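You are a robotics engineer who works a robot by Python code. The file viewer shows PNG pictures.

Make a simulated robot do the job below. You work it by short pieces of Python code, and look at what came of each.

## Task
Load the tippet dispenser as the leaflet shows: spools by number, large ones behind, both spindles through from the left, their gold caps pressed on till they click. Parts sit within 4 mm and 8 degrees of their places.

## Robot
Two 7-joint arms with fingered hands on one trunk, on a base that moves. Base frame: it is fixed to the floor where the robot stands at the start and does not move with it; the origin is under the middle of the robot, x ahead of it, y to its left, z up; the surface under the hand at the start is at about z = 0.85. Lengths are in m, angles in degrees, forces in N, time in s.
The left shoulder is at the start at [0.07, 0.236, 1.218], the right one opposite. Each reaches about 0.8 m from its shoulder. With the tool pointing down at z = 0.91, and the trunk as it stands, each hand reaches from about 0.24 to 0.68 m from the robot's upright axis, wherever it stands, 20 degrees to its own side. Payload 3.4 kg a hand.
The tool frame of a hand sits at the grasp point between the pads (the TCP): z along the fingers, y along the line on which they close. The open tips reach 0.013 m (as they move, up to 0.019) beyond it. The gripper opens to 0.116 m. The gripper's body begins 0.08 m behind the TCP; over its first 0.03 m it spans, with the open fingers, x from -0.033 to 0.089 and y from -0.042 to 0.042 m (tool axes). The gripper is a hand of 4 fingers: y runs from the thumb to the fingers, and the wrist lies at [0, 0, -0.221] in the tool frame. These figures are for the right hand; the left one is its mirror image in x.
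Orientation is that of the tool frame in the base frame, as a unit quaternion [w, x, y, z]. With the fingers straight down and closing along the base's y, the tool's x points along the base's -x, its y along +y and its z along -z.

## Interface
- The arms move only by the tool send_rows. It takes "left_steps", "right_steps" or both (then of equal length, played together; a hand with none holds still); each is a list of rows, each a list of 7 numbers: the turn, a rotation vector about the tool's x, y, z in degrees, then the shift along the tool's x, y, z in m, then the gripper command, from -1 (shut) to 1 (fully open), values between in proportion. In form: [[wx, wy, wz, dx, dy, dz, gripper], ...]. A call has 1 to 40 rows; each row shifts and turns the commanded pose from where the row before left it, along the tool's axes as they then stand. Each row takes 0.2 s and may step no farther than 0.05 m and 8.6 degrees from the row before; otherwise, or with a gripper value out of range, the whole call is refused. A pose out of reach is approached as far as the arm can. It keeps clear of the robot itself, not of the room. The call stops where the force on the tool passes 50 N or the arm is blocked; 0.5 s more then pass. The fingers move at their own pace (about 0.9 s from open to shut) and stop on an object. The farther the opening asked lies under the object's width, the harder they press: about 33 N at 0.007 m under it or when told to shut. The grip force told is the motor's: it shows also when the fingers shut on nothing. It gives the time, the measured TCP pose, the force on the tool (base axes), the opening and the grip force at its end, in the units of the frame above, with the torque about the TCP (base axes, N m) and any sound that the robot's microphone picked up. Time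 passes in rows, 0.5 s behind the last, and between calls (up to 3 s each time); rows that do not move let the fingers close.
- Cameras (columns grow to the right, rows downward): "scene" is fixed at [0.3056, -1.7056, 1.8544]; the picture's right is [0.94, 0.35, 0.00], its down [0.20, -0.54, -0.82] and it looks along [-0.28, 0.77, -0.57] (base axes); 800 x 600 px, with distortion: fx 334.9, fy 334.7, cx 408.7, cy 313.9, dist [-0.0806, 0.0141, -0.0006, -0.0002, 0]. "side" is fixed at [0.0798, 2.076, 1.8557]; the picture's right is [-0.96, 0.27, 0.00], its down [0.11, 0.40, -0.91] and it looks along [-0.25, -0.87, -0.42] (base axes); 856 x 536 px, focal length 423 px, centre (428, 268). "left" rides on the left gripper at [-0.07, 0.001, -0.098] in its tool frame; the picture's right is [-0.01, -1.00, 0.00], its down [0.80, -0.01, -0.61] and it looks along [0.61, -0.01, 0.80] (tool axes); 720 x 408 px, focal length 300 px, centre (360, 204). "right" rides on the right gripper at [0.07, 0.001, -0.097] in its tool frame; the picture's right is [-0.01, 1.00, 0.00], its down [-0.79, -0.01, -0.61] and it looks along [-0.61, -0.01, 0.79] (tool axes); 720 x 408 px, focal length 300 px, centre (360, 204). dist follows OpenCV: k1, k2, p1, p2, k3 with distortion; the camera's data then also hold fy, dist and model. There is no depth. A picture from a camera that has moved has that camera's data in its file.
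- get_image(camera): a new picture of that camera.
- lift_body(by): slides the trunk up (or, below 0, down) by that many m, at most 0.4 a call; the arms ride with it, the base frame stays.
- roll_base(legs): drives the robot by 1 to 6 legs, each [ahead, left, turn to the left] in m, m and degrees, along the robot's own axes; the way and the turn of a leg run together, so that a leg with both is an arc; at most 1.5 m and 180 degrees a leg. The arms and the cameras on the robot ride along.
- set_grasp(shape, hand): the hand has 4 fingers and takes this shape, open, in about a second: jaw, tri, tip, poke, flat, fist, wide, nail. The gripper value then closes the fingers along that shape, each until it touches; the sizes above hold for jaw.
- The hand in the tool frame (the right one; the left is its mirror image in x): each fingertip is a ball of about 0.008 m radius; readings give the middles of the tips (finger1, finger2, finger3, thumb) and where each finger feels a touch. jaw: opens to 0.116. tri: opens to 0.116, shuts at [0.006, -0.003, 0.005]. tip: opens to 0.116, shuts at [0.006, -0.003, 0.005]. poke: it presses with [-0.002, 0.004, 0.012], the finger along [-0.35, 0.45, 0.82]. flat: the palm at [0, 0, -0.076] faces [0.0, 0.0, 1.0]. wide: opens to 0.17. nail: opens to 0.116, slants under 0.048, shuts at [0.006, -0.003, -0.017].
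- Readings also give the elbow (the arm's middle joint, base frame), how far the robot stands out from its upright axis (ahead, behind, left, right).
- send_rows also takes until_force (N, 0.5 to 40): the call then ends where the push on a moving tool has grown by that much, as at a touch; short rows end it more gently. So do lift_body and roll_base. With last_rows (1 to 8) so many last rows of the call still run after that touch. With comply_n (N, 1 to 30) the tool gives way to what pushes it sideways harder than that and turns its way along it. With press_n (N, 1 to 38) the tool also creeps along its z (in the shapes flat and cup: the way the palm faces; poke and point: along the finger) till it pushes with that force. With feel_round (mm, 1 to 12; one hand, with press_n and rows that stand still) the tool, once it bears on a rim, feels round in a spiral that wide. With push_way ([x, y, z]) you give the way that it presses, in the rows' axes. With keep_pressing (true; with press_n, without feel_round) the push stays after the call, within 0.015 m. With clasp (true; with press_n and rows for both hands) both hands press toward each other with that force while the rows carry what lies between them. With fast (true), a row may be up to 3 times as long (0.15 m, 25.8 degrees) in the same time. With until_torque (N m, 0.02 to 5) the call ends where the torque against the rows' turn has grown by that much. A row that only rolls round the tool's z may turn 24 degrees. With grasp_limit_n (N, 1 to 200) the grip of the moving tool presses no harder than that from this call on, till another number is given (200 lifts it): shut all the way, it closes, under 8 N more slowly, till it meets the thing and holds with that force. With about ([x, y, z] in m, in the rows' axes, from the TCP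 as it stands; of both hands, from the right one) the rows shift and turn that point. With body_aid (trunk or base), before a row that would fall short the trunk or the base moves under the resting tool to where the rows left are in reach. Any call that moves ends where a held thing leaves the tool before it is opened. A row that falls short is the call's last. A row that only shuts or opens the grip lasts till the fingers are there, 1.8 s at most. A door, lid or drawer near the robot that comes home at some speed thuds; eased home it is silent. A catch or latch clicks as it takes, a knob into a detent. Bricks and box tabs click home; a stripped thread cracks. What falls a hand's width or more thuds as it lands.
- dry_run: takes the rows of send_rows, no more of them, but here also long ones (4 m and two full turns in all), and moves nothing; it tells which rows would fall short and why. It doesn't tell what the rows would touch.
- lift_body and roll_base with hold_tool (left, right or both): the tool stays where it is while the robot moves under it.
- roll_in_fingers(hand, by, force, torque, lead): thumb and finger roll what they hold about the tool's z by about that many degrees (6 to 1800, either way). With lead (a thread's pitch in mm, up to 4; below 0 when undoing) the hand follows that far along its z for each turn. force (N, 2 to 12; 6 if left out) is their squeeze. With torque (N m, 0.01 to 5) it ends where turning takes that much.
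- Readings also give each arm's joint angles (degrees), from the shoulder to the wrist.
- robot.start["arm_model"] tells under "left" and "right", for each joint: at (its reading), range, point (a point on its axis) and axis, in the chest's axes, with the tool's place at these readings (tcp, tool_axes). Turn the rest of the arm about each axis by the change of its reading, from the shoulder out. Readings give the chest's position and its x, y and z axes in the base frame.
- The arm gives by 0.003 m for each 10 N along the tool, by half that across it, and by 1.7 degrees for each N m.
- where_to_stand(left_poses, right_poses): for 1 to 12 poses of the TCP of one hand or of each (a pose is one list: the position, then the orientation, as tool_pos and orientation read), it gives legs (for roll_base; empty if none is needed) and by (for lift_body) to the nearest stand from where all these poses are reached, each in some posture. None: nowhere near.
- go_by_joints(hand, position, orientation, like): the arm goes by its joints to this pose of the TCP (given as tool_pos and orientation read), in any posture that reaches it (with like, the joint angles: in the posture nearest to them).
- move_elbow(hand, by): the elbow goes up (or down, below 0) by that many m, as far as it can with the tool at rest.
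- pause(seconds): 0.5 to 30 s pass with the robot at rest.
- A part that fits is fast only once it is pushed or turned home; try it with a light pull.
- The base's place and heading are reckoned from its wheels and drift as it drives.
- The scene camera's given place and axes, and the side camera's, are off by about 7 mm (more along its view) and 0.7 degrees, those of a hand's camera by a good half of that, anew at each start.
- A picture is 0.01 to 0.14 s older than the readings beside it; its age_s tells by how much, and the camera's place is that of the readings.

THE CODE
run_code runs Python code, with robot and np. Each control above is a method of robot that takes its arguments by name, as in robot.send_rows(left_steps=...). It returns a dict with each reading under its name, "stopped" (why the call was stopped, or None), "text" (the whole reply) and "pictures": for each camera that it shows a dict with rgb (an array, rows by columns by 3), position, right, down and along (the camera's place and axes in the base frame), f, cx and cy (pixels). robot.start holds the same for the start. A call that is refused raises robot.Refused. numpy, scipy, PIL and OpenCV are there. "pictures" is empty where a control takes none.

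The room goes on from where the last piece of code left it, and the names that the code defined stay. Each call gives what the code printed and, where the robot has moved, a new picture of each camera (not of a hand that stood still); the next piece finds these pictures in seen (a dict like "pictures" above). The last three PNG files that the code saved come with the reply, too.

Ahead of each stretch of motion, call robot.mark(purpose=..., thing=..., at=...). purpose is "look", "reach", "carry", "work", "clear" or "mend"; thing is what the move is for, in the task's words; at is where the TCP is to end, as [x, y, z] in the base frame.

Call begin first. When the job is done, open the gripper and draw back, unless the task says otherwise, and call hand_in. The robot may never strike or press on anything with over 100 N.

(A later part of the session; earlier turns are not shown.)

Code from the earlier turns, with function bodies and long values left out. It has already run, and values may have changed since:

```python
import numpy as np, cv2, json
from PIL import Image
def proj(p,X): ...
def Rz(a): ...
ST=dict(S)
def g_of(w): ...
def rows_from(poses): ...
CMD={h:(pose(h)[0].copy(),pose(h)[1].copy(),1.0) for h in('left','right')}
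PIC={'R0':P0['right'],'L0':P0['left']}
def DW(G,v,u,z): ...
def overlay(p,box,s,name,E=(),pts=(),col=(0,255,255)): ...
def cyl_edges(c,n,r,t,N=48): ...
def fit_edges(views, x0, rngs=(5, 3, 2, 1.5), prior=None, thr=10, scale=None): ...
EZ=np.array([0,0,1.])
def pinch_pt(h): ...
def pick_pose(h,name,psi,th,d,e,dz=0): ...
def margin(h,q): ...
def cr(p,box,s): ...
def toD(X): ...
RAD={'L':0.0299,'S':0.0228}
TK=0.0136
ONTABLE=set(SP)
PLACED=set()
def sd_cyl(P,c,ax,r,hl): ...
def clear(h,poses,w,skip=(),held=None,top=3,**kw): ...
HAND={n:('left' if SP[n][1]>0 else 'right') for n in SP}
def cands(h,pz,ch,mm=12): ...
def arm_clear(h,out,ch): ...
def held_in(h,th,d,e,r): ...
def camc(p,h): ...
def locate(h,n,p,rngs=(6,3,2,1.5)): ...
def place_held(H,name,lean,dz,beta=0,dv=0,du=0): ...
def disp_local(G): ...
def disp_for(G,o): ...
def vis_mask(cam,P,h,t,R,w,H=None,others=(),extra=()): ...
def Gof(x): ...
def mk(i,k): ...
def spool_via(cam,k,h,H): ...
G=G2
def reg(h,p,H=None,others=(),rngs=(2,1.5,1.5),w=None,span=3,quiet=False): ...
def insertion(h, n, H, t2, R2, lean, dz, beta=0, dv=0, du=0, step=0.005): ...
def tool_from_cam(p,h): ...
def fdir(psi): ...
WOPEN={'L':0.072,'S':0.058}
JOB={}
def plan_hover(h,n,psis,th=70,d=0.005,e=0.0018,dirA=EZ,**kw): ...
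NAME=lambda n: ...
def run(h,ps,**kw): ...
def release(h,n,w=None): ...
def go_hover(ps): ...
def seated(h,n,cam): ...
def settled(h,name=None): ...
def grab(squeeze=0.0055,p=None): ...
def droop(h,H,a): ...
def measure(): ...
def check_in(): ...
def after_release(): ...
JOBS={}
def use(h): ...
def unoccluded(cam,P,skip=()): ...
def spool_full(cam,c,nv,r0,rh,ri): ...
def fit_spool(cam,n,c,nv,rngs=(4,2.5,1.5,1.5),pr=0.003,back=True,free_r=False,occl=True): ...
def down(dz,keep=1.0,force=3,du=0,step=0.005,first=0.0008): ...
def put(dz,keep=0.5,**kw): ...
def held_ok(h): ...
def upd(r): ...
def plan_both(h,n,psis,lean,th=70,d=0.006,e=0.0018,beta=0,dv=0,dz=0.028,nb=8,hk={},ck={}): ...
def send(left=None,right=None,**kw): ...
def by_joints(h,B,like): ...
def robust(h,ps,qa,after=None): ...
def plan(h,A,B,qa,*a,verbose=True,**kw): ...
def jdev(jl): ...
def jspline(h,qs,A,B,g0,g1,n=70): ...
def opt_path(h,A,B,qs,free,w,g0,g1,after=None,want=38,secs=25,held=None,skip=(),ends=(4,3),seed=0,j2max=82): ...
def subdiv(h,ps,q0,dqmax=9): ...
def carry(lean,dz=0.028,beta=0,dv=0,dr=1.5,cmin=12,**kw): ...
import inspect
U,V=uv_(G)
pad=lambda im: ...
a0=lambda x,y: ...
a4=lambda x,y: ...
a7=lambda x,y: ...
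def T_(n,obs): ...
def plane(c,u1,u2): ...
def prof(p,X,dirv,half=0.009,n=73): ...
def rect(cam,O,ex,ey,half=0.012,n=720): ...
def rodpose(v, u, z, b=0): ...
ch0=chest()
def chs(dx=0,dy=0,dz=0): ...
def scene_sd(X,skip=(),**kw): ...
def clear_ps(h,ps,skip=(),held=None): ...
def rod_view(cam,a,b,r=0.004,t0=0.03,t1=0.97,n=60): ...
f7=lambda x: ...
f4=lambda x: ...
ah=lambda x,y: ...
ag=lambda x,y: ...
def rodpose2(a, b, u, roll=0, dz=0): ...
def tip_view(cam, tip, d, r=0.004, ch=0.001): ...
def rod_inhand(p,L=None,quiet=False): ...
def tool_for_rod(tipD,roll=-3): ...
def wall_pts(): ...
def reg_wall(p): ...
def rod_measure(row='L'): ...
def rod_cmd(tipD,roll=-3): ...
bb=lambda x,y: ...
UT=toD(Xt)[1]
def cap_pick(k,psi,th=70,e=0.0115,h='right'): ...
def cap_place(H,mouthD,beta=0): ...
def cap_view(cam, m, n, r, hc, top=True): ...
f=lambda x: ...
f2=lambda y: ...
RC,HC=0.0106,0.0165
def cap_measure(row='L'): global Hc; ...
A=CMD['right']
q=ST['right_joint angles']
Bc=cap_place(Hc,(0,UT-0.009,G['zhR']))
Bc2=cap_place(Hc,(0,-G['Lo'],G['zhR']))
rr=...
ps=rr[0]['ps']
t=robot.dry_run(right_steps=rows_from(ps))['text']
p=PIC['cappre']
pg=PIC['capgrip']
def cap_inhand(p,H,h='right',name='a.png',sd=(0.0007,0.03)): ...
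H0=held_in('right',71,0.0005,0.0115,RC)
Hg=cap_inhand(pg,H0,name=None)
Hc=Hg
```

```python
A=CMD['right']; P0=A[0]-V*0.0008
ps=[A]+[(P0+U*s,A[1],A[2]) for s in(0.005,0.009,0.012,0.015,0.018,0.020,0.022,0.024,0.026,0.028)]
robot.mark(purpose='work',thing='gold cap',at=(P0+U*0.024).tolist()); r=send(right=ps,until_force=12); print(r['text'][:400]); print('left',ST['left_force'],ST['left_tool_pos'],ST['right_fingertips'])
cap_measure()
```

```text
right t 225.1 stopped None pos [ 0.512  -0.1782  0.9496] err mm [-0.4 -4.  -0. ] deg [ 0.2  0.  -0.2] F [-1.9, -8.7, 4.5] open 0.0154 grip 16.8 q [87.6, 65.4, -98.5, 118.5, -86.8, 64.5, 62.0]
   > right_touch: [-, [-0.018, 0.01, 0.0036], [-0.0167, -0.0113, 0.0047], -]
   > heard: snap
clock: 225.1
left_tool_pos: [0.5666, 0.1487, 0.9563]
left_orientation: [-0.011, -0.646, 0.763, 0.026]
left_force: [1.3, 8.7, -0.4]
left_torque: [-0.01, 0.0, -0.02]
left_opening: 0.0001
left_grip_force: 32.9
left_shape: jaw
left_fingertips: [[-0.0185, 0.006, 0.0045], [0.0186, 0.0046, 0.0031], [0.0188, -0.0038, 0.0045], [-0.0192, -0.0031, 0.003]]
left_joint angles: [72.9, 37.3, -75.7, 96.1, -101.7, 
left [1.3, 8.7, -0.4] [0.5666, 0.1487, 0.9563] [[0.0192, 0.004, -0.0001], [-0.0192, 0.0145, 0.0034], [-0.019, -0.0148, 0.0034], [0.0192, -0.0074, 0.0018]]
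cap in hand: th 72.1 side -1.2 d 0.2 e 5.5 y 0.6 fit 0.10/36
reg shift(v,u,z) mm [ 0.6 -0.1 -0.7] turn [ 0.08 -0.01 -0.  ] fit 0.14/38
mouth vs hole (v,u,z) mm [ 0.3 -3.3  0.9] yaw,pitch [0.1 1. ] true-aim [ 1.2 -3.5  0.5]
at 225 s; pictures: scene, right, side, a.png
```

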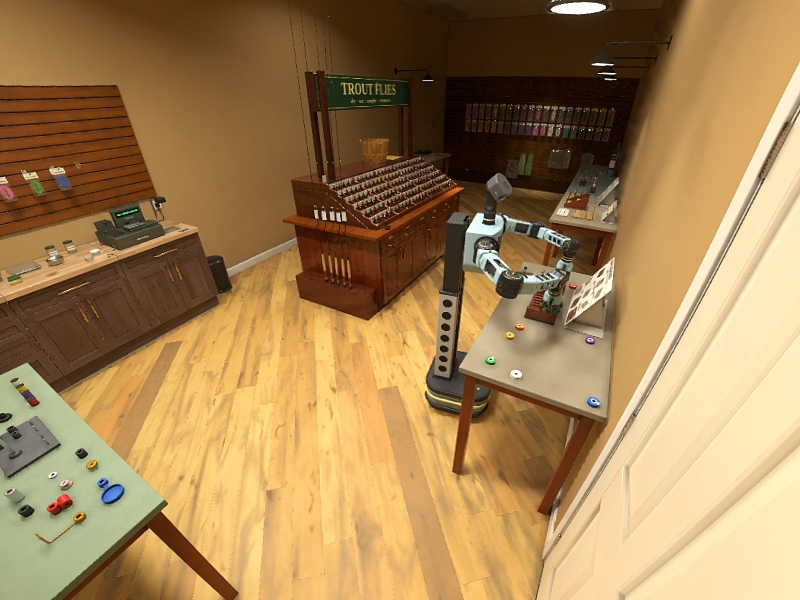

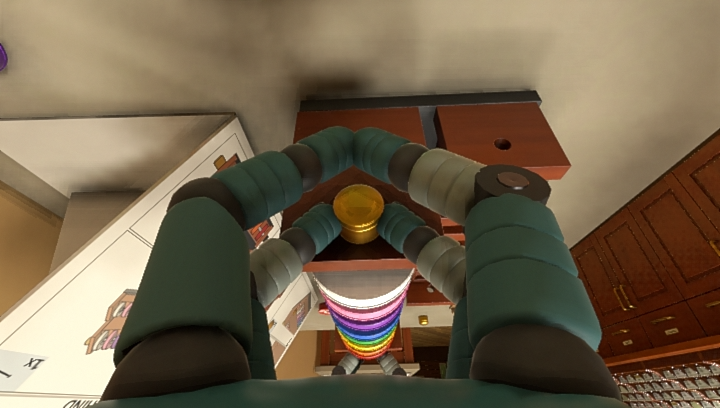

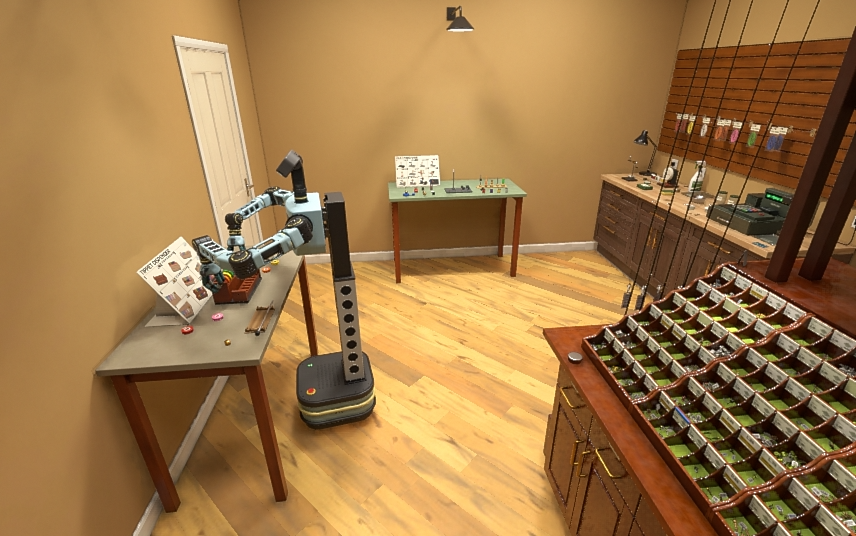

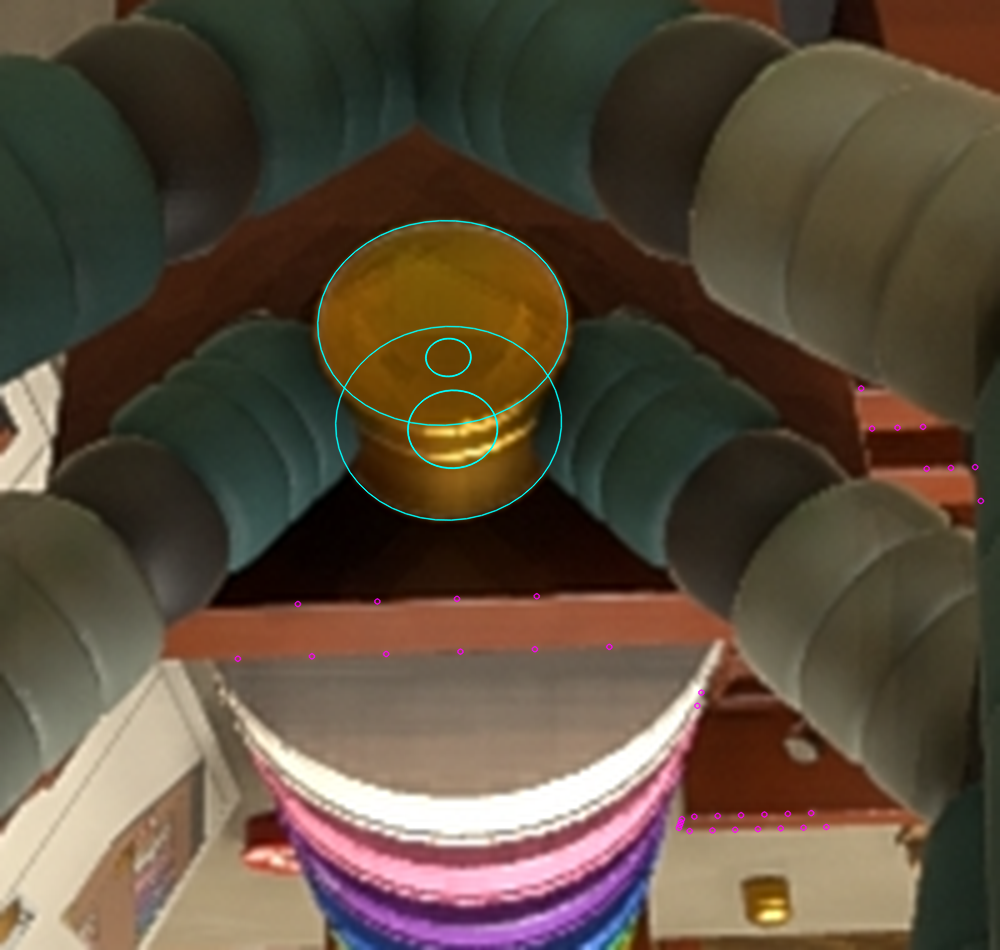

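```python
A=CMD['right']; ps=[A]+[(A[0]-U*s-EZ*0.0005*min(1,s/0.004)*-1,A[1],A[2]) for s in(0.003,0.005,0.0065,0.0065,0.0065)]
robot.mark(purpose='work',thing='gold cap',at=ps[-1][0].tolist()); r=send(right=ps); print(ST.get('right_mean force'),'left',ST['left_force'],ST.get('left_mean force'))
cap_measure()
```

```text
right t 226.2 stopped None pos [ 0.5119 -0.1787  0.9499] err mm [ 0.6  1.9 -0.2] deg [ 0.2 -0.   0.1] F [0.0, 3.7, 4.0] open 0.0153 grip 15.7 q [87.5, 66.0, -98.4, 118.7, -86.7, 64.5, 61.5]
   > right_touch: [-, [-0.0168, 0.0099, 0.004], [-0.017, -0.011, 0.0043], -]
[0.49, 2.83, 3.52] left [2.0, 4.2, -0.2] [1.27, 5.19, 0.17]
cap in hand: th 71.9 side -0.8 d 0.5 e 5.8 y 0.5 fit 0.10/36
reg shift(v,u,z) mm [-0.1  0.1 -0.8] turn [-0.01  0.01  0.02] fit 0.16/37
mouth vs hole (v,u,z) mm [ 0.4 -4.4  1.4] yaw,pitch [0.4 0.8] true-aim [1.2 1.6 0.9]
at 226 s; pictures: scene, side, a.png
```

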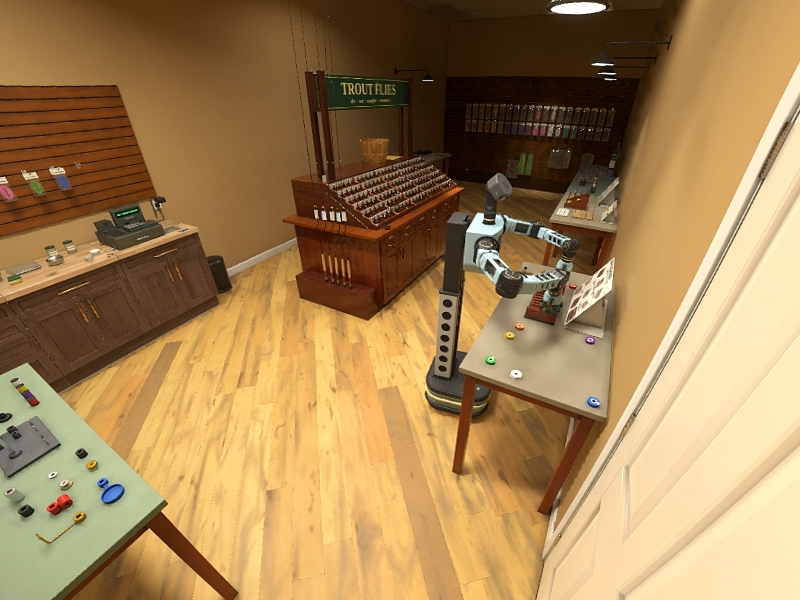

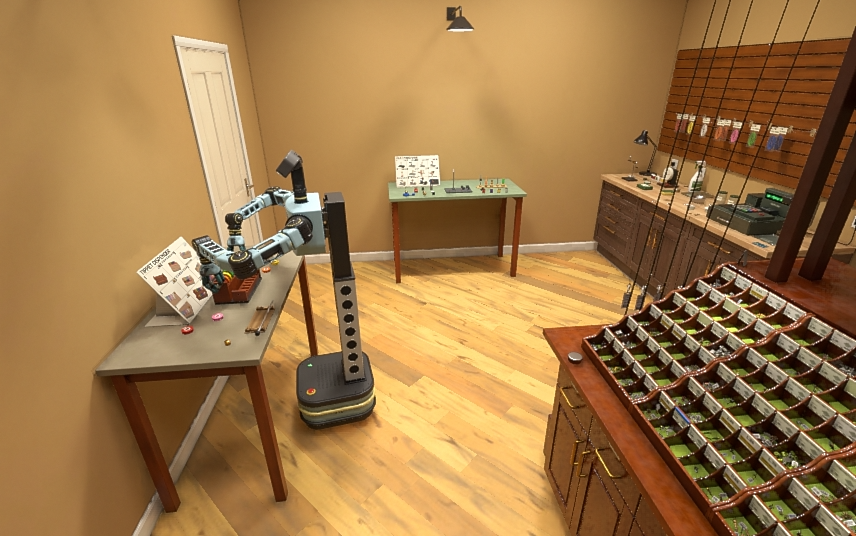

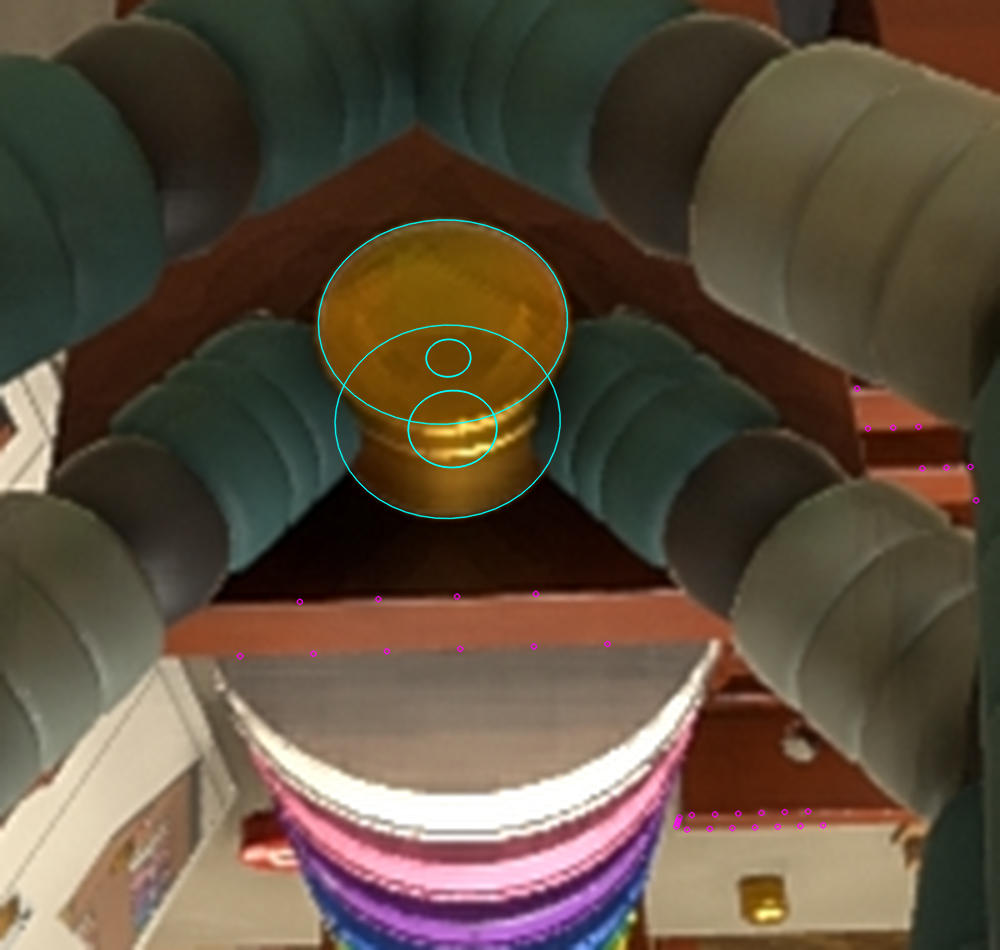

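```python
A=CMD['right']; robot.mark(purpose='clear',thing='gold cap',at=(A[0]+[0,-0.02,0.03]).tolist())
r=send(right=[A,(A[0],A[1],g_of(WOPEN['S']))]); p=settled('right','capR_on'); c2,t2,R2,Pv=reg('right',p); print(ST['left_force'])
def cap_on(c2,row='L'):
    v0,z0=(0,G['zhR']) if row=='L' else (G['vF'],G['zhF'])
    f=lambda x: cap_view(c2,DW(G,v0+x[0],-G['Lo']-x[1],z0+x[2]),-U,RC,HC,False)
    x,e,N,_=fit_edges([f],[0,0.0015,0],rngs=(4,3,2,1.5),thr=6,prior=lambda y:[y[0]/0.0005,(y[2]+0.0002)/0.00005]); print('cap dv, gap, dz mm',np.round(x*1e3,1),e,N)
    m=DW(G,v0+x[0],-G['Lo']-x[1],z0+x[2]); u,v=proj(c2,m); overlay(c2,(int(u-80),int(v-70),int(u+80),int(v+70)),6,'a.png',cyl_edges(m-U*HC/2,U,RC,HC),Pv)
cap_on(c2)
```

```text
right t 228.2 stopped None pos [ 0.5133 -0.179   0.9519] err mm [2.  1.6 1.8] deg [ 0.   0.  -0.2] F [0.2, 0.0, 0.2] open 0.0575 grip 0.2 q [87.6, 65.7, -98.3, 118.5, -86.7, 64.7, 61.6]
reg shift(v,u,z) mm [0.2 0.7 0.1] turn [ 0.15 -0.01  0.01] fit 0.20/106
[0.6, 6.7, 1.2]
cap dv, gap, dz mm [0.3 4.  1.2] 0.143077461708851 70
at 228 s; pictures: scene, right, side, a.png
```

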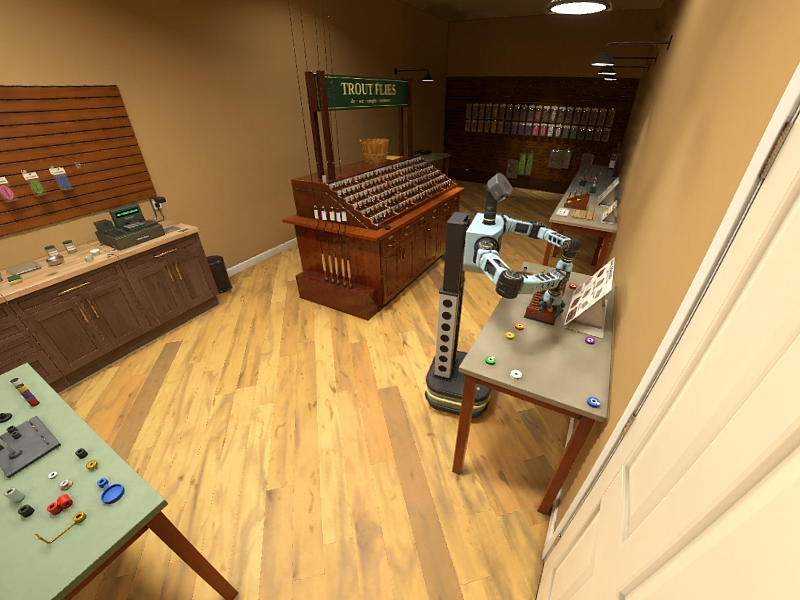

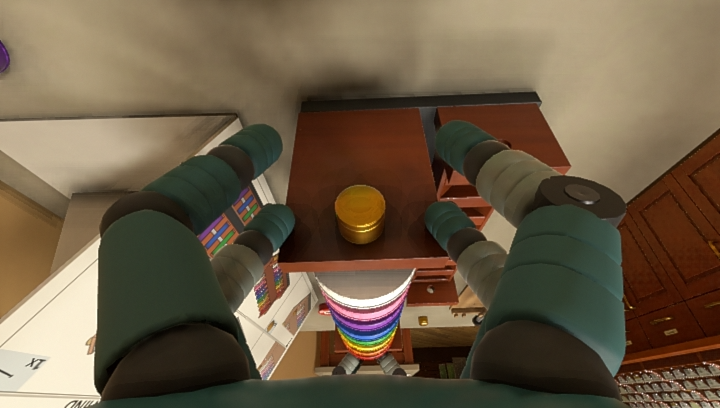

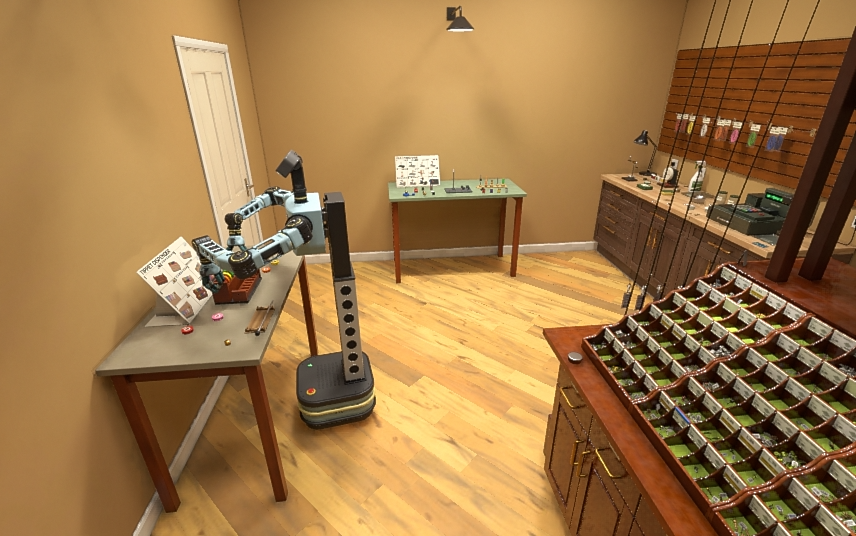

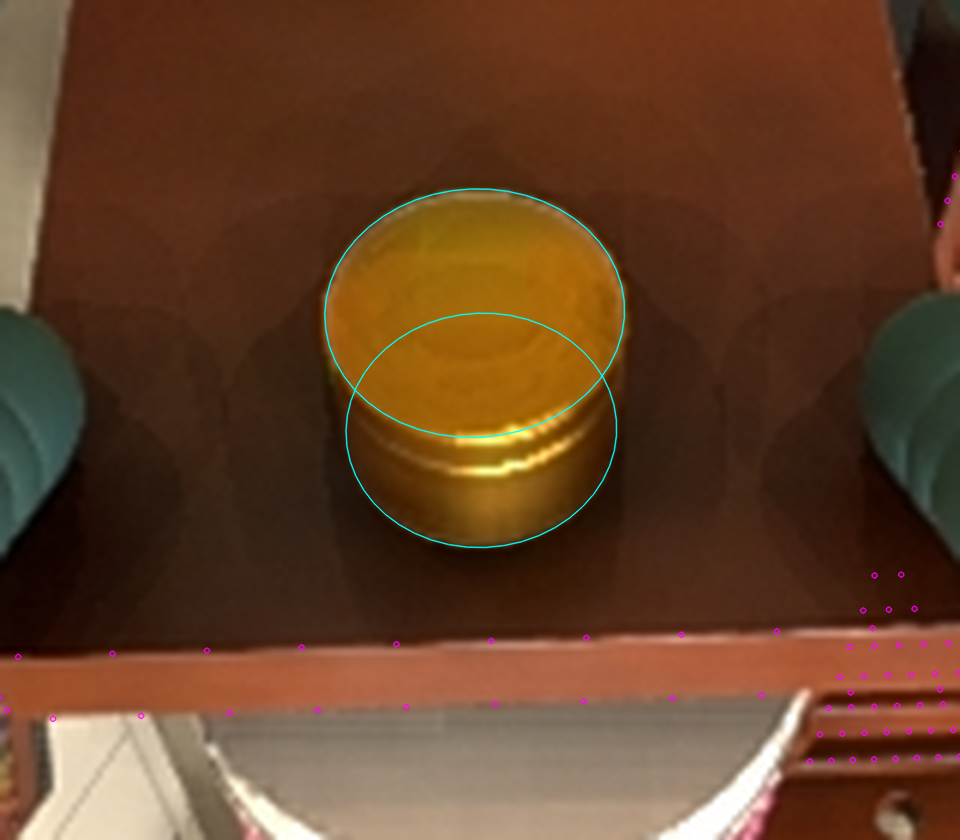

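```python
ONTABLE.discard('L7'); print(ONTABLE,PLACED,WOPEN)
CAPS_USED={'R'}; RODS_USED={'A'}
_scene_sd2=scene_sd
def scene_sd(X,skip=(),**kw):
    o=_scene_sd2(X,tuple(skip)+tuple('cap'+k for k in CAPS_USED)+tuple('rod'+k for k in RODS_USED),**kw); P=toD(X)
    o['knobR']=sd_cyl(P,np.array([0,G['Lo']+0.007,G['zhR']]),1,0.0095,0.007); o['capRear']=sd_cyl(P,np.array([0,-G['Lo']-0.011,G['zhR']]),1,0.0106,0.011)
    return o
def wS(d,sq=0.0055): return 2*np.sqrt((RAD['S']+0.0075)**2-d*d)-0.016-sq
for h,n,lean in(('right','S3',-1),('right','S7',-1),('left','S0',1),('left','S6',1),('right','S1',-1)):
    best=[]
    for d in(0.006,0.008):
      for beta in(12,15,18,21,24):
        for dv in(-0.002,-0.004,-0.006):
          for dz in(0.007,0.009):
            H=held_in(h,73,d,0.0015,RAD['S']); B=place_held(H,n,lean,dz,beta,dv)
            c1=clear(h,[B],wS(d),(n,),top=2); c2_=clear(h,[B],wS(d)+0.013,(n,),top=2); best.append((min(c1[0][0],c2_[0][0]),d,beta,dv,dz,c1,c2_))
    best.sort(reverse=True); print(n)
    for dd in(0.006,0.008):
        for b in [x for x in best if x[1]==dd][:2]: print('  ',b)
```

```text
{'S7', 'S3', 'S2', 'S1', 'S0', 'S6', 'S5', 'S4'} {'L3', 'L7', 'L5', 'L6', 'L0', 'L4', 'L2', 'L1'} {'L': 0.072, 'S': 0.058}
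S3
   (2.4, 0.006, 12, -0.006, 0.009, [(2.4, 'front'), (4.8, 'pL5')], [(3.4, 'rear'), (4.8, 'pL5')])
   (1.3, 0.006, 12, -0.004, 0.009, [(1.3, 'front'), (2.9, 'pL5')], [(1.5, 'rear'), (2.9, 'pL5')])
   (4.0, 0.008, 12, -0.006, 0.009, [(4.0, 'front'), (5.8, 'pL5')], [(4.5, 'rear'), (5.8, 'pL5')])
   (2.7, 0.008, 15, -0.006, 0.009, [(2.7, 'front'), (9.0, 'rear')], [(6.1, 'front'), (6.8, 'rear')])
S7
   (2.8, 0.006, 24, -0.002, 0.009, [(2.8, 'endF'), (5.9, 'front')], [(2.8, 'endF'), (6.6, 'front')])
   (2.8, 0.006, 24, -0.002, 0.007, [(2.8, 'endF'), (4.0, 'front')], [(2.8, 'endF'), (5.3, 'front')])
   (2.8, 0.008, 24, -0.002, 0.009, [(2.8, 'endF'), (8.0, 'front')], [(2.8, 'endF'), (8.4, 'front')])
   (2.8, 0.008, 24, -0.002, 0.007, [(2.8, 'endF'), (6.1, 'front')], [(2.8, 'endF'), (6.9, 'front')])
S0
   (2.8, 0.006, 24, -0.002, 0.009, [(2.8, 'endF'), (5.9, 'front')], [(2.8, 'endF'), (6.6, 'front')])
   (2.8, 0.006, 24, -0.002, 0.007, [(2.8, 'endF'), (4.0, 'front')], [(2.8, 'endF'), (5.3, 'front')])
   (2.8, 0.008, 24, -0.002, 0.009, [(2.8, 'endF'), (8.0, 'front')], [(2.8, 'endF'), (8.4, 'front')])
   (2.8, 0.008, 24, -0.002, 0.007, [(2.8, 'endF'), (6.1, 'front')], [(2.8, 'endF'), (6.9, 'front')])
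S6
   (2.4, 0.006, 12, -0.006, 0.009, [(2.4, 'front'), (4.8, 'pL4')], [(3.4, 'rear'), (4.8, 'pL4')])
   (1.3, 0.006, 12, -0.004, 0.009, [(1.3, 'front'), (2.9, 'pL4')], [(1.5, 'rear'), (2.9, 'pL4')])
   (4.0, 0.008, 12, -0.006, 0.009, [(4.0, 'front'), (5.8, 'pL4')], [(4.5, 'rear'), (5.8, 'pL4')])
   (2.7, 0.008, 15, -0.006, 0.009, [(2.7, 'front'), (9.0, 'rear')], [(6.1, 'front'), (6.8, 'rear')])
S1
   (2.4, 0.006, 12, -0.006, 0.009, [(2.4, 'front'), (4.8, 'pL3')], [(3.4, 'rear'), (4.8, 'pL3')])
   (1.3, 0.006, 12, -0.004, 0.009, [(1.3, 'front'), (2.9, 'pL3')], [(1.5, 'rear'), (2.9, 'pL3')])
   (4.0, 0.008, 12, -0.006, 0.009, [(4.0, 'front'), (5.8, 'pL3')], [(4.5, 'rear'), (5.8, 'pL3')])
   (2.7, 0.008, 15, -0.006, 0.009, [(2.7, 'front'), (9.0, 'rear')], [(6.1, 'front'), (6.8, 'rear')])
at 228 s; pictures: none, as the robot has not moved
```

```python
def best_front(h,n,H,lean,w,wrel,dzs=(0.009,),verbose=False):
    best=[]
    for beta in(11,13,15,17,19,21,23):
        for dv in(-0.002,-0.0035,-0.005,-0.0065):
            for dz in dzs:
                B=place_held(H,n,lean,dz,beta,dv); c1=clear(h,[B],w,(n,),top=3); c2_=clear(h,[B],wrel,(n,),top=3)
                sc=min(c1[0][0],c2_[0][0]+1,7)+0.3*min(c1[1][0],c2_[1][0]+1,7)+dv*250-beta*0.02
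                best.append((round(sc,2),beta,dv,dz,c1[:2],c2_[:2]))
    best.sort(reverse=True); return best[0]
for th in(73,77,80):
    for d in(0.006,0.008):
        print(th,d,best_front('right','S3',held_in('right',th,d,0.0015,RAD['S']),-1,wS(d),wS(d)+0.013))
for n in('S1','S2','S3','S4','S5','S7','S0','S6'):
    h='left' if n in('S0','S6') else 'right'; s=1 if h=='right' else -1
    print(n,[(psi*s,)+tuple([x for x in clear(h,[pick_pose(h,n,psi*s,75,0.006,0.0018)],0.058,(n,),top=2) if x[1]!='table'][0]) for psi in range(-45,136,15)])
print(clear('right',[pick_pose('right','S4',0,75,0.006,0.0018)],0.058,('S4',)))
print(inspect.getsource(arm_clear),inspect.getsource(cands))
```

```text
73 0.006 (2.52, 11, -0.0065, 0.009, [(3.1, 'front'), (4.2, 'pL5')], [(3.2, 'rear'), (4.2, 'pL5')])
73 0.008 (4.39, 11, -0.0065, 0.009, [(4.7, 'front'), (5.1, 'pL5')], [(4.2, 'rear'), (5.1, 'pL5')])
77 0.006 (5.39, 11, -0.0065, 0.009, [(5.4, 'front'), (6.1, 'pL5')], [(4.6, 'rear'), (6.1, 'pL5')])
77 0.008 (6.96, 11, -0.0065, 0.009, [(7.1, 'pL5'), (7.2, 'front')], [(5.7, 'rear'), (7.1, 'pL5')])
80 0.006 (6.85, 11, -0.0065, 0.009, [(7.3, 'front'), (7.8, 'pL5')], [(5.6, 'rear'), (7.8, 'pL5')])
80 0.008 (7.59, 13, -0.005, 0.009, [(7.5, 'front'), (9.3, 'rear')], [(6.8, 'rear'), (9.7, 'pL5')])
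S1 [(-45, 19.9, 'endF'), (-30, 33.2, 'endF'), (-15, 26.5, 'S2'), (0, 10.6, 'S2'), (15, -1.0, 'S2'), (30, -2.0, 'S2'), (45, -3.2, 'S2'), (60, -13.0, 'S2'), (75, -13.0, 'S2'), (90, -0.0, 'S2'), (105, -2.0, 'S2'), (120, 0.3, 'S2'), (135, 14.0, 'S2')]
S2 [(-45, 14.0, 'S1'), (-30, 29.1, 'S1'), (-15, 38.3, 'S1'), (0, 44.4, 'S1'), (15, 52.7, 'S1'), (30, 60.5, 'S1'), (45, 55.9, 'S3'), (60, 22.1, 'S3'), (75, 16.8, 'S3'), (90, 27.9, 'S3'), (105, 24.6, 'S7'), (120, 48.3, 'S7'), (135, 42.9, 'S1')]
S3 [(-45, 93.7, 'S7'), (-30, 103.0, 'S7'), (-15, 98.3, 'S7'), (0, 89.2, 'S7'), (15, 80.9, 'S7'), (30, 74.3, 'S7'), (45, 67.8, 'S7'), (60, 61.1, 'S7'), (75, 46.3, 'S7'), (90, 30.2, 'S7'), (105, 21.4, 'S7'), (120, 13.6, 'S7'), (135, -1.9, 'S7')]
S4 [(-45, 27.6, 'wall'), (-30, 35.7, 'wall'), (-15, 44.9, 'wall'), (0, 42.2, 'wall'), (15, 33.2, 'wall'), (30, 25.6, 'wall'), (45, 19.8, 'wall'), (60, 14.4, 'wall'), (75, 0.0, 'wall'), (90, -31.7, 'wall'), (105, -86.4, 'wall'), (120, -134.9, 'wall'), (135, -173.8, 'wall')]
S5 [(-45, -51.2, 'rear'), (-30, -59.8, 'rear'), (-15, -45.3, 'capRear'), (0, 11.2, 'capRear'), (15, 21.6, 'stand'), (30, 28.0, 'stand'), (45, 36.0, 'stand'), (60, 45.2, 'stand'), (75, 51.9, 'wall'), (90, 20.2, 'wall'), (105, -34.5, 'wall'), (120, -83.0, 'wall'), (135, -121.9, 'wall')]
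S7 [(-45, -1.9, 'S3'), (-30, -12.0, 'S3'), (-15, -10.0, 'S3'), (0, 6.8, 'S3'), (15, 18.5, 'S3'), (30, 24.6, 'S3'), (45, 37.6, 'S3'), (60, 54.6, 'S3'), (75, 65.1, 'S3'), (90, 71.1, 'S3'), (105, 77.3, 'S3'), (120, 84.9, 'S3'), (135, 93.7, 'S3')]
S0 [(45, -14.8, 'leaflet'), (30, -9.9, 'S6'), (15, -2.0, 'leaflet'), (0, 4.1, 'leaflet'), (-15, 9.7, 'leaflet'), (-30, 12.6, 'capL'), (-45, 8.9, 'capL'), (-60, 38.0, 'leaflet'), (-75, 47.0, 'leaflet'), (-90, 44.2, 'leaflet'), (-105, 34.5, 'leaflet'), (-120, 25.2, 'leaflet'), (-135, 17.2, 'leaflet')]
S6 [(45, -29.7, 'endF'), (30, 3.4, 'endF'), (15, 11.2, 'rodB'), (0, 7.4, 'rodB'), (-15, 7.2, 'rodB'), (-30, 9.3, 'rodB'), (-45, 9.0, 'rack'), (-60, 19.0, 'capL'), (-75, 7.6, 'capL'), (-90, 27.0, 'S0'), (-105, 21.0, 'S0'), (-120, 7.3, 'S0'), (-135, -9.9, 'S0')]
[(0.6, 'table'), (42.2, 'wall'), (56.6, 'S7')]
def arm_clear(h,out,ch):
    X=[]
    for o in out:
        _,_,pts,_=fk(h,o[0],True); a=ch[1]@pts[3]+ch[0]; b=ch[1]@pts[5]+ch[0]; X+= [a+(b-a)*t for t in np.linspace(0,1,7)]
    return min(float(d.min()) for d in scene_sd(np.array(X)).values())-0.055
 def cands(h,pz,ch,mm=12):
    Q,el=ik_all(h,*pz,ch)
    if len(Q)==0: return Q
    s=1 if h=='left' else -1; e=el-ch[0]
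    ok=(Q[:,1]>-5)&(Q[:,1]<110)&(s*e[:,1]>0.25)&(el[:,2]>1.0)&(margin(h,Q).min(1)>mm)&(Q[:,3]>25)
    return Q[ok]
at 228 s; pictures: none, as the robot has not moved
```

```python
PS_={'S1':(-15,0,130,140),'S2':(0,20,40,60,90,115),'S3':(0,20,40,60,90,110),'S4':(-30,-15,0,15,30,45),'S5':(10,25,45,65,80),'S7':(0,20,40,60,90),'S0':(-15,-30,-60,-75,-90),'S6':(0,-20,-40,-60,-90)}
def HS(n): return 'left' if n in('S0','S6') else 'right'
def placeS(n,dz=0.012):
    h=HS(n); return place_held(held_in(h,77,0.007,0.0015,RAD['S']),n,1 if h=='left' else -1,dz,20 if n in('S0','S7') else 13,-0.005)
def study(sh,hd=0,names=None,verbose=False):
    ch=(ch0[0]+np.array(sh),Rz(hd)@ch0[1]); out=[]
    for n in names or PS_:
        h=HS(n); Qp=cands(h,placeS(n),ch,6); Qp=Qp[Qp[:,5]>0] if len(Qp) else Qp; best=None
        if len(Qp):
            for psi in PS_[n]:
                Qk=cands(h,pick_pose(h,n,psi,75,0.006,0.0018),ch,8)
                if not len(Qk): continue
                pen=lambda Q: np.maximum(0,22-margin(h,Q).min(1))*4+np.maximum(0,Q[:,1]-84)*3
                D=np.linalg.norm(Qk[:,None]-Qp[None],axis=-1)+pen(Qk)[:,None]+pen(Qp)[None]; i,j=np.unravel_index(D.argmin(),D.shape)
                if best is None or D[i,j]<best[0]: best=(D[i,j],psi,Qk[i],Qp[j])
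        out.append(best)
        if verbose and best: print(n,round(best[0]),best[1],np.round(best[2]).astype(int),round(margin(h,best[2]).min()),np.round(best[3]).astype(int),round(margin(h,best[3]).min()))
    return [None if b is None else round(b[0]) for b in out]
print(list(PS_))
for dz in(0,0.05):
  for dx in(0,-0.04,-0.08,-0.12):
    for dy in(0,-0.06,-0.12):
        print((dx,dy,dz),study((dx,dy,dz)))
```

```text
['S1', 'S2', 'S3', 'S4', 'S5', 'S7', 'S0', 'S6']
(0, 0, 0) [113, 125, 236, 228, 216, None, 218, 140]
(0, -0.06, 0) [None, 120, 228, 188, 181, None, 214, 171]
(0, -0.12, 0) [None, None, None, 175, 151, 230, 198, 204]
(-0.04, 0, 0) [133, 133, 214, None, 186, None, 180, 144]
(-0.04, -0.06, 0) [None, 118, 211, 184, 155, 243, 174, 152]
(-0.04, -0.12, 0) [None, None, None, 174, 148, 195, 160, 169]
(-0.08, 0, 0) [173, 131, 207, None, 164, 233, 155, 144]
(-0.08, -0.06, 0) [None, 118, 177, None, 158, 204, 145, 150]
(-0.08, -0.12, 0) [None, None, None, 175, 147, 173, 141, 161]
(-0.12, 0, 0) [211, 130, 193, None, 162, 194, 150, 143]
(-0.12, -0.06, 0) [None, None, 163, None, 154, 180, 142, 152]
(-0.12, -0.12, 0) [None, None, None, None, 147, 163, 144, 159]
(0, 0, 0.05) [123, 137, 209, None, 202, None, 200, 144]
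(0, -0.06, 0.05) [None, 125, 201, 187, 167, 248, 192, 160]
(0, -0.12, 0.05) [None, None, None, 179, 154, 216, 181, 189]
(-0.04, 0, 0.05) [156, 142, 191, None, 173, 238, 165, 151]
(-0.04, -0.06, 0.05) [None, 122, 192, 189, 159, 214, 157, 155]
(-0.04, -0.12, 0.05) [None, None, None, 178, 150, 185, 146, 162]
(-0.08, 0, 0.05) [253, 138, 182, None, 164, 202, 156, 146]
(-0.08, -0.06, 0.05) [None, 131, 180, None, 157, 182, 149, 153]
(-0.08, -0.12, 0.05) [None, None, None, None, 150, 190, 149, 164]
(-0.12, 0, 0.05) [250, 135, 177, None, None, 182, 151, 145]
(-0.12, -0.06, 0.05) [None, None, 171, None, 200, 191, 150, 157]
(-0.12, -0.12, 0.05) [None, None, None, None, None, 179, None, 159]
at 228 s; pictures: none, as the robot has not moved
```

```python
print('now'); study((0,0,0),verbose=True)
for hd in(0,-10,-20):
  for sh in((-0.04,-0.08,0),(-0.06,-0.09,0),(-0.04,-0.04,0),(0,-0.04,0),(0,-0.08,0),(-0.06,-0.09,0.03)):
    print(hd,sh,study(sh,hd))
study((-0.06,-0.09,0),verbose=True)
```

```text
now
S1 113 130 [  67   58 -112   75  -27   93  134] 22 [  91   16 -107  115 -115   67  114] 29
S2 125 115 [  72   74 -125   76  -20   93  123] 22 [  93   21 -110  121 -115   65  115] 23
S3 236 40 [-47  37  51  61 -47  98 154] 17 [  46   28  -70  126 -138   96   90] 18
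S4 228 -15 [ 28  49 -25  34  -4  17 150] 22 [  67   39  -89  131 -127   82  101] 13
S5 216 45 [ 46  50 -74  63   2  32 149] 23 [  84   45 -104  135 -123   71  105] 9
S0 218 -30 [  33   67  -69   83 -142  -22  -62] 22 [  43   59  -64  135 -128   74   59] 9
S6 140 -90 [ 49  51 -78  52 -20  82 149] 23 [  84   19 -102  117 -115   67   92] 27
0 (-0.04, -0.08, 0) [None, None, 205, 176, 152, 238, 170, 154]
0 (-0.06, -0.09, 0) [None, None, 194, 176, 152, 213, 149, 154]
0 (-0.04, -0.04, 0) [115, 119, 206, 181, 162, 247, 176, 150]
0 (0, -0.04, 0) [110, 121, 229, 204, 193, None, 219, 151]
0 (0, -0.08, 0) [None, None, 203, 185, 167, None, 206, 182]
0 (-0.06, -0.09, 0.03) [None, None, 178, 174, 155, 201, 146, 156]
-10 (-0.04, -0.08, 0) [None, None, 165, 165, 152, 177, 205, 198]
-10 (-0.06, -0.09, 0) [None, None, 167, None, 149, 172, 188, 186]
-10 (-0.04, -0.04, 0) [None, 121, 160, None, 154, 196, 217, 174]
-10 (0, -0.04, 0) [117, 117, 172, 178, 153, 238, None, 193]
-10 (0, -0.08, 0) [None, None, 191, 169, 148, 213, None, 233]
-10 (-0.06, -0.09, 0.03) [None, None, 166, None, 147, 176, 177, 176]
-20 (-0.04, -0.08, 0) [None, None, None, None, 148, 162, None, None]
-20 (-0.06, -0.09, 0) [None, None, None, None, None, 158, 212, 234]
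-20 (-0.04, -0.04, 0) [None, None, 157, None, 148, 166, None, 211]
-20 (0, -0.04, 0) [None, None, 155, None, 149, 185, None, None]
-20 (0, -0.08, 0) [None, None, None, 169, 156, 168, None, None]
-20 (-0.06, -0.09, 0.03) [None, None, None, None, None, 159, 205, 219]
S3 194 60 [  46   93 -119   74   22   85  113] 28 [  91    9 -107  100 -109   64  106] 32
S4 176 -15 [ 29  39 -18  44 -13   3 147] 25 [  84   17 -100  107 -115   70  103] 37
S5 152 45 [ 57  31 -85  47  10  29 147] 25 [ 109   13 -124  112 -102   48  112] 23
S7 213 60 [ 12  67 -42  32 -12  98 141] 17 [  57   36  -79  126 -138   86   92] 18
S0 149 -15 [  36   60  -64   67 -138  -18  -61] 26 [  45   70  -61  123 -112   63   39] 21
S6 154 -60 [ 40  60 -70  56  -7  63 150] 22 [  78   38  -94  117 -112   68   71] 27
at 228 s; pictures: none, as the robot has not moved
```

```python
for n in PS_: HAND[n]=HS(n)
dB=EZ-0.3*V
ps=plan_both('right','S1',(130,135),-1,th=75,d=0.006,e=0.0018,beta=13,dv=-0.005,dz=0.024,nb=4,hk=dict(cmin=3,dirA=EZ*0.8-U*0.6,ups=(0.06,0.10,0.14)),ck=dict(cmin=4,dirB=dB,ups=(0.08,0.12,0.16)))
print(clear_ps('right',ps[1:]),clear_ps('right',ps[4:-3])); print([np.round(toD(x[0]),3) for x in ps[::2]])
```

```text
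psi 130 (8.5, 'S2') go n 21 m 20 j6 (23.6, 'endR') [  65   58 -110   75  -27   93  134] | carry n 23 m 22 j6 [  96   16 -109  117 -112   65  116]
 psi 135 (14.0, 'S2') go n 20 m 17 j6 (23.8, 'capRear') [  67   54 -112   72  -29   96  133] | carry n 24 m 18 j6 [  97   15 -111  117 -111   63  116]
chose 135 20
(11.8, 'endR', 0) (23.8, 'capRear', 0)
[array([-0.001, -0.163,  0.95 ]), array([-0.007, -0.18 ,  0.967]), array([-0.018, -0.191,  0.972]), array([-0.029, -0.2  ,  0.974]), array([-0.04 , -0.207,  0.973]), array([-0.052, -0.214,  0.97 ]), array([-0.064, -0.221,  0.965]), array([-0.076, -0.227,  0.957]), array([-0.089, -0.233,  0.946]), array([-0.102, -0.239,  0.928]), array([-0.106, -0.241,  0.907])]
at 228 s; pictures: scene, side
```

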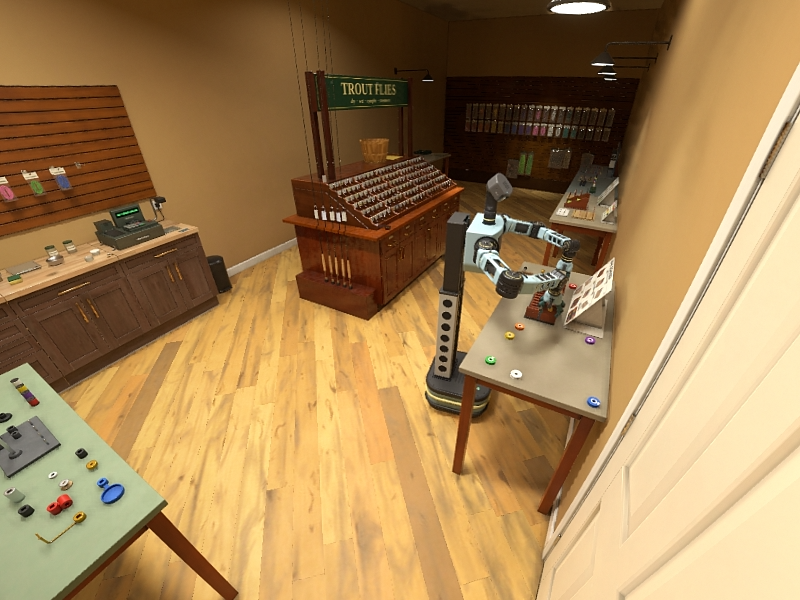

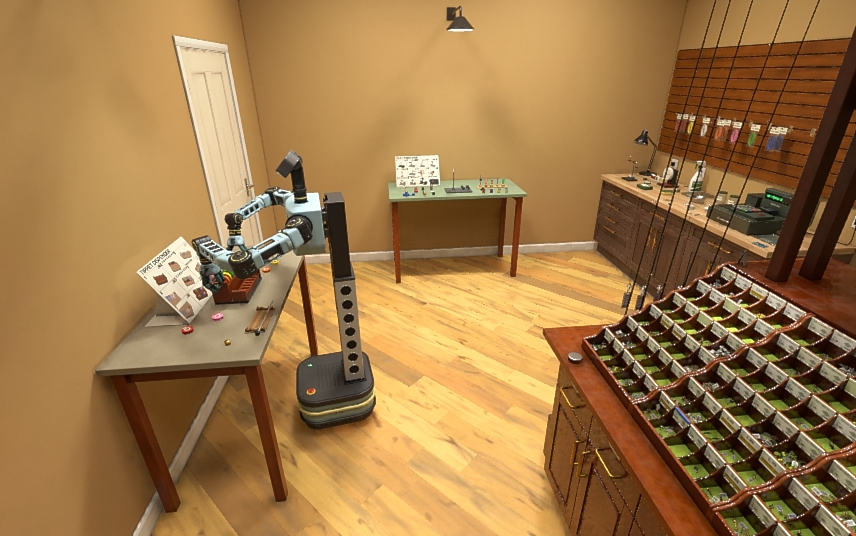

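```python
psR=ps; JOBS['right']=dict(JOB)
psL=plan_both('left','S6',(-60,-90,-100),1,th=75,d=0.006,e=0.0018,beta=13,dv=-0.005,dz=0.024,nb=4,hk=dict(cmin=-3,dirA=EZ*0.45+U*0.9,ups=(0.06,0.10,0.14)),ck=dict(cmin=4,dirB=dB,ups=(0.10,0.14,0.18)))
JOBS['left']=dict(JOB)
print([clear_ps('left',psL[k:k+1]) for k in range(5)],clear_ps('left',psL[4:-3])); print([np.round(toD(x[0]),3) for x in psL[::2]])
```

```text
psi -60 (19.0, 'capL') go n 29 m 18 j6 (33.3, 'endR') [ 32  71 -73  89   4  41 139] | carry n 32 m 23 j4 [  81   19  -98  117 -116   72   91]
 psi -90 (27.0, 'S0') go n 26 m 18 j6 (30.8, 'knobR') [ 49  52 -78  53 -20  81 149] | carry n 30 m 18 j7 [  86   18 -102  117 -113   68   93]
 psi -100 (23.0, 'S0') go n 25 m 18 j6 (29.8, 'knobR') [ 54  39 -79  33 -27  97 146] | carry n 29 m 18 j6 [  87   18 -103  117 -112   67   93]
chose -100 25
[(-4.6, 'knobR', 0), (8.0, 'knobR', 0), (17.1, 'knobR', 0), (23.5, 'knobR', 0), (28.4, 'knobR', 0)] (28.4, 'knobR', 0)
[array([-0.002,  0.168,  0.956]), array([-0.002,  0.191,  0.965]), array([-0.004,  0.204,  0.968]), array([-0.005,  0.215,  0.969]), array([-0.006,  0.224,  0.968]), array([-0.008,  0.232,  0.967]), array([-0.009,  0.239,  0.965]), array([-0.011,  0.245,  0.961]), array([-0.012,  0.251,  0.957]), array([-0.014,  0.257,  0.951]), array([-0.015,  0.262,  0.944]), array([-0.016,  0.266,  0.933]), array([-0.017,  0.27 ,  0.915])]
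at 228 s; pictures: scene, side
```

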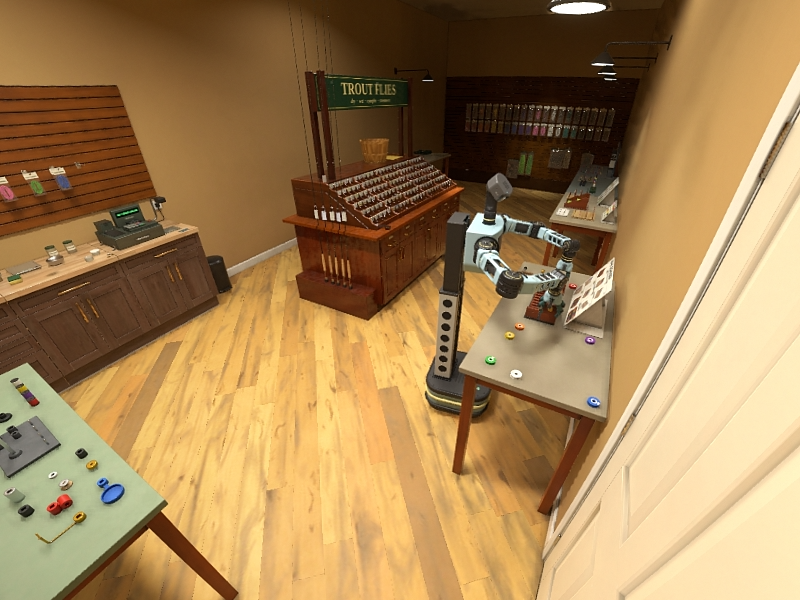

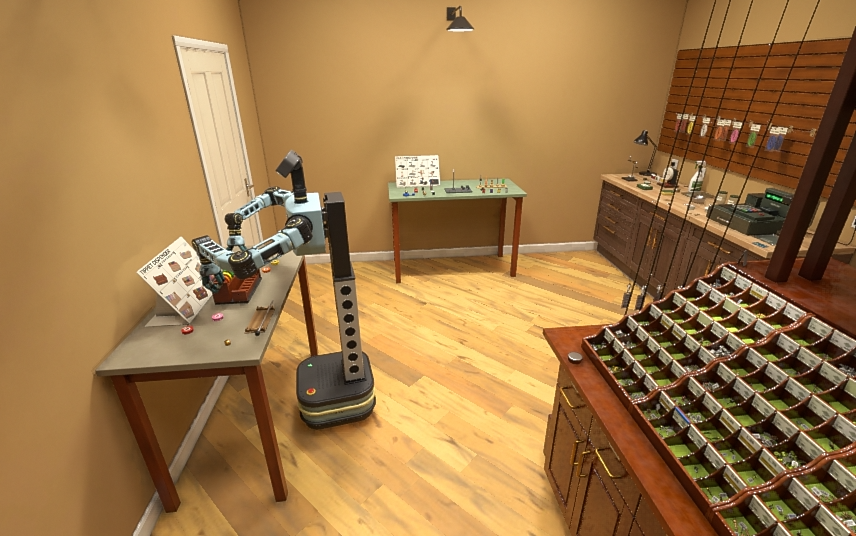

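```python
psL=plan_both('left','S6',(-90,),1,th=75,d=0.006,e=0.0018,beta=13,dv=-0.005,dz=0.024,nb=4,hk=dict(cmin=-3,dirA=EZ*0.45+U*0.9,ups=(0.06,0.10,0.14)),ck=dict(cmin=4,dirB=dB,ups=(0.10,0.14,0.18)))
JOBS['left']=dict(JOB); psL=[psL[0]]+[(p_,R_,max(g_,g_of(0.005))) for p_,R_,g_ in psL[1:]]
robot.mark(purpose='reach',thing='small spools 1X and 6X',at=JOBS['right']['pk'][0].tolist()); r=send(left=psL,right=psR)
ims=[]
for h in('right','left'):
    n=JOBS[h]['n']; p=settled(h,'hov'+h); x=locate(h,n,p); ims.append(overlay(camc(p,h),(200,100,520,330),2.2,None,cyl_edges(x[:3]-[0,0,TK/2],EZ,RAD['S'],TK)))
Image.fromarray(np.hstack(ims)).save('a.png')
```

```text
psi -90 (27.0, 'S0') go n 26 m 18 j6 (30.8, 'knobR') [ 49  52 -78  53 -20  81 149] | carry n 30 m 18 j7 [  86   18 -102  117 -113   68   93]
chose -90 26
left t 233.8 stopped None pos [0.5643 0.2503 0.9079] err mm [-1.4  0.5  1.1] deg [-0.2  0.  -0.1] F [0.2, 0.5, 0.9] open 0.0571 grip 0.0 q [40.9, 54.4, -60.1, 59.8, -30.6, 82.6, 157.4]
right t 233.8 stopped None pos [ 0.3964 -0.2409  0.908 ] err mm [ 1.8 -2.   1.2] deg [0.1 0.1 0.2] F [-0.3, 0.3, 0.4] open 0.0583 grip 0.0 q [71.4, 57.3, -112.0, 76.3, -28.4, 97.9, 136.0]
locate S1 [ 0.3863 -0.2309  0.8622  0.0117] was [ 0.3862 -0.2305] 0.06 120
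locate S6 [0.5649 0.2372 0.8613 0.0116] was [0.5657 0.2378] 0.1 118
at 234 s; pictures: scene, right, left, side, a.png
```

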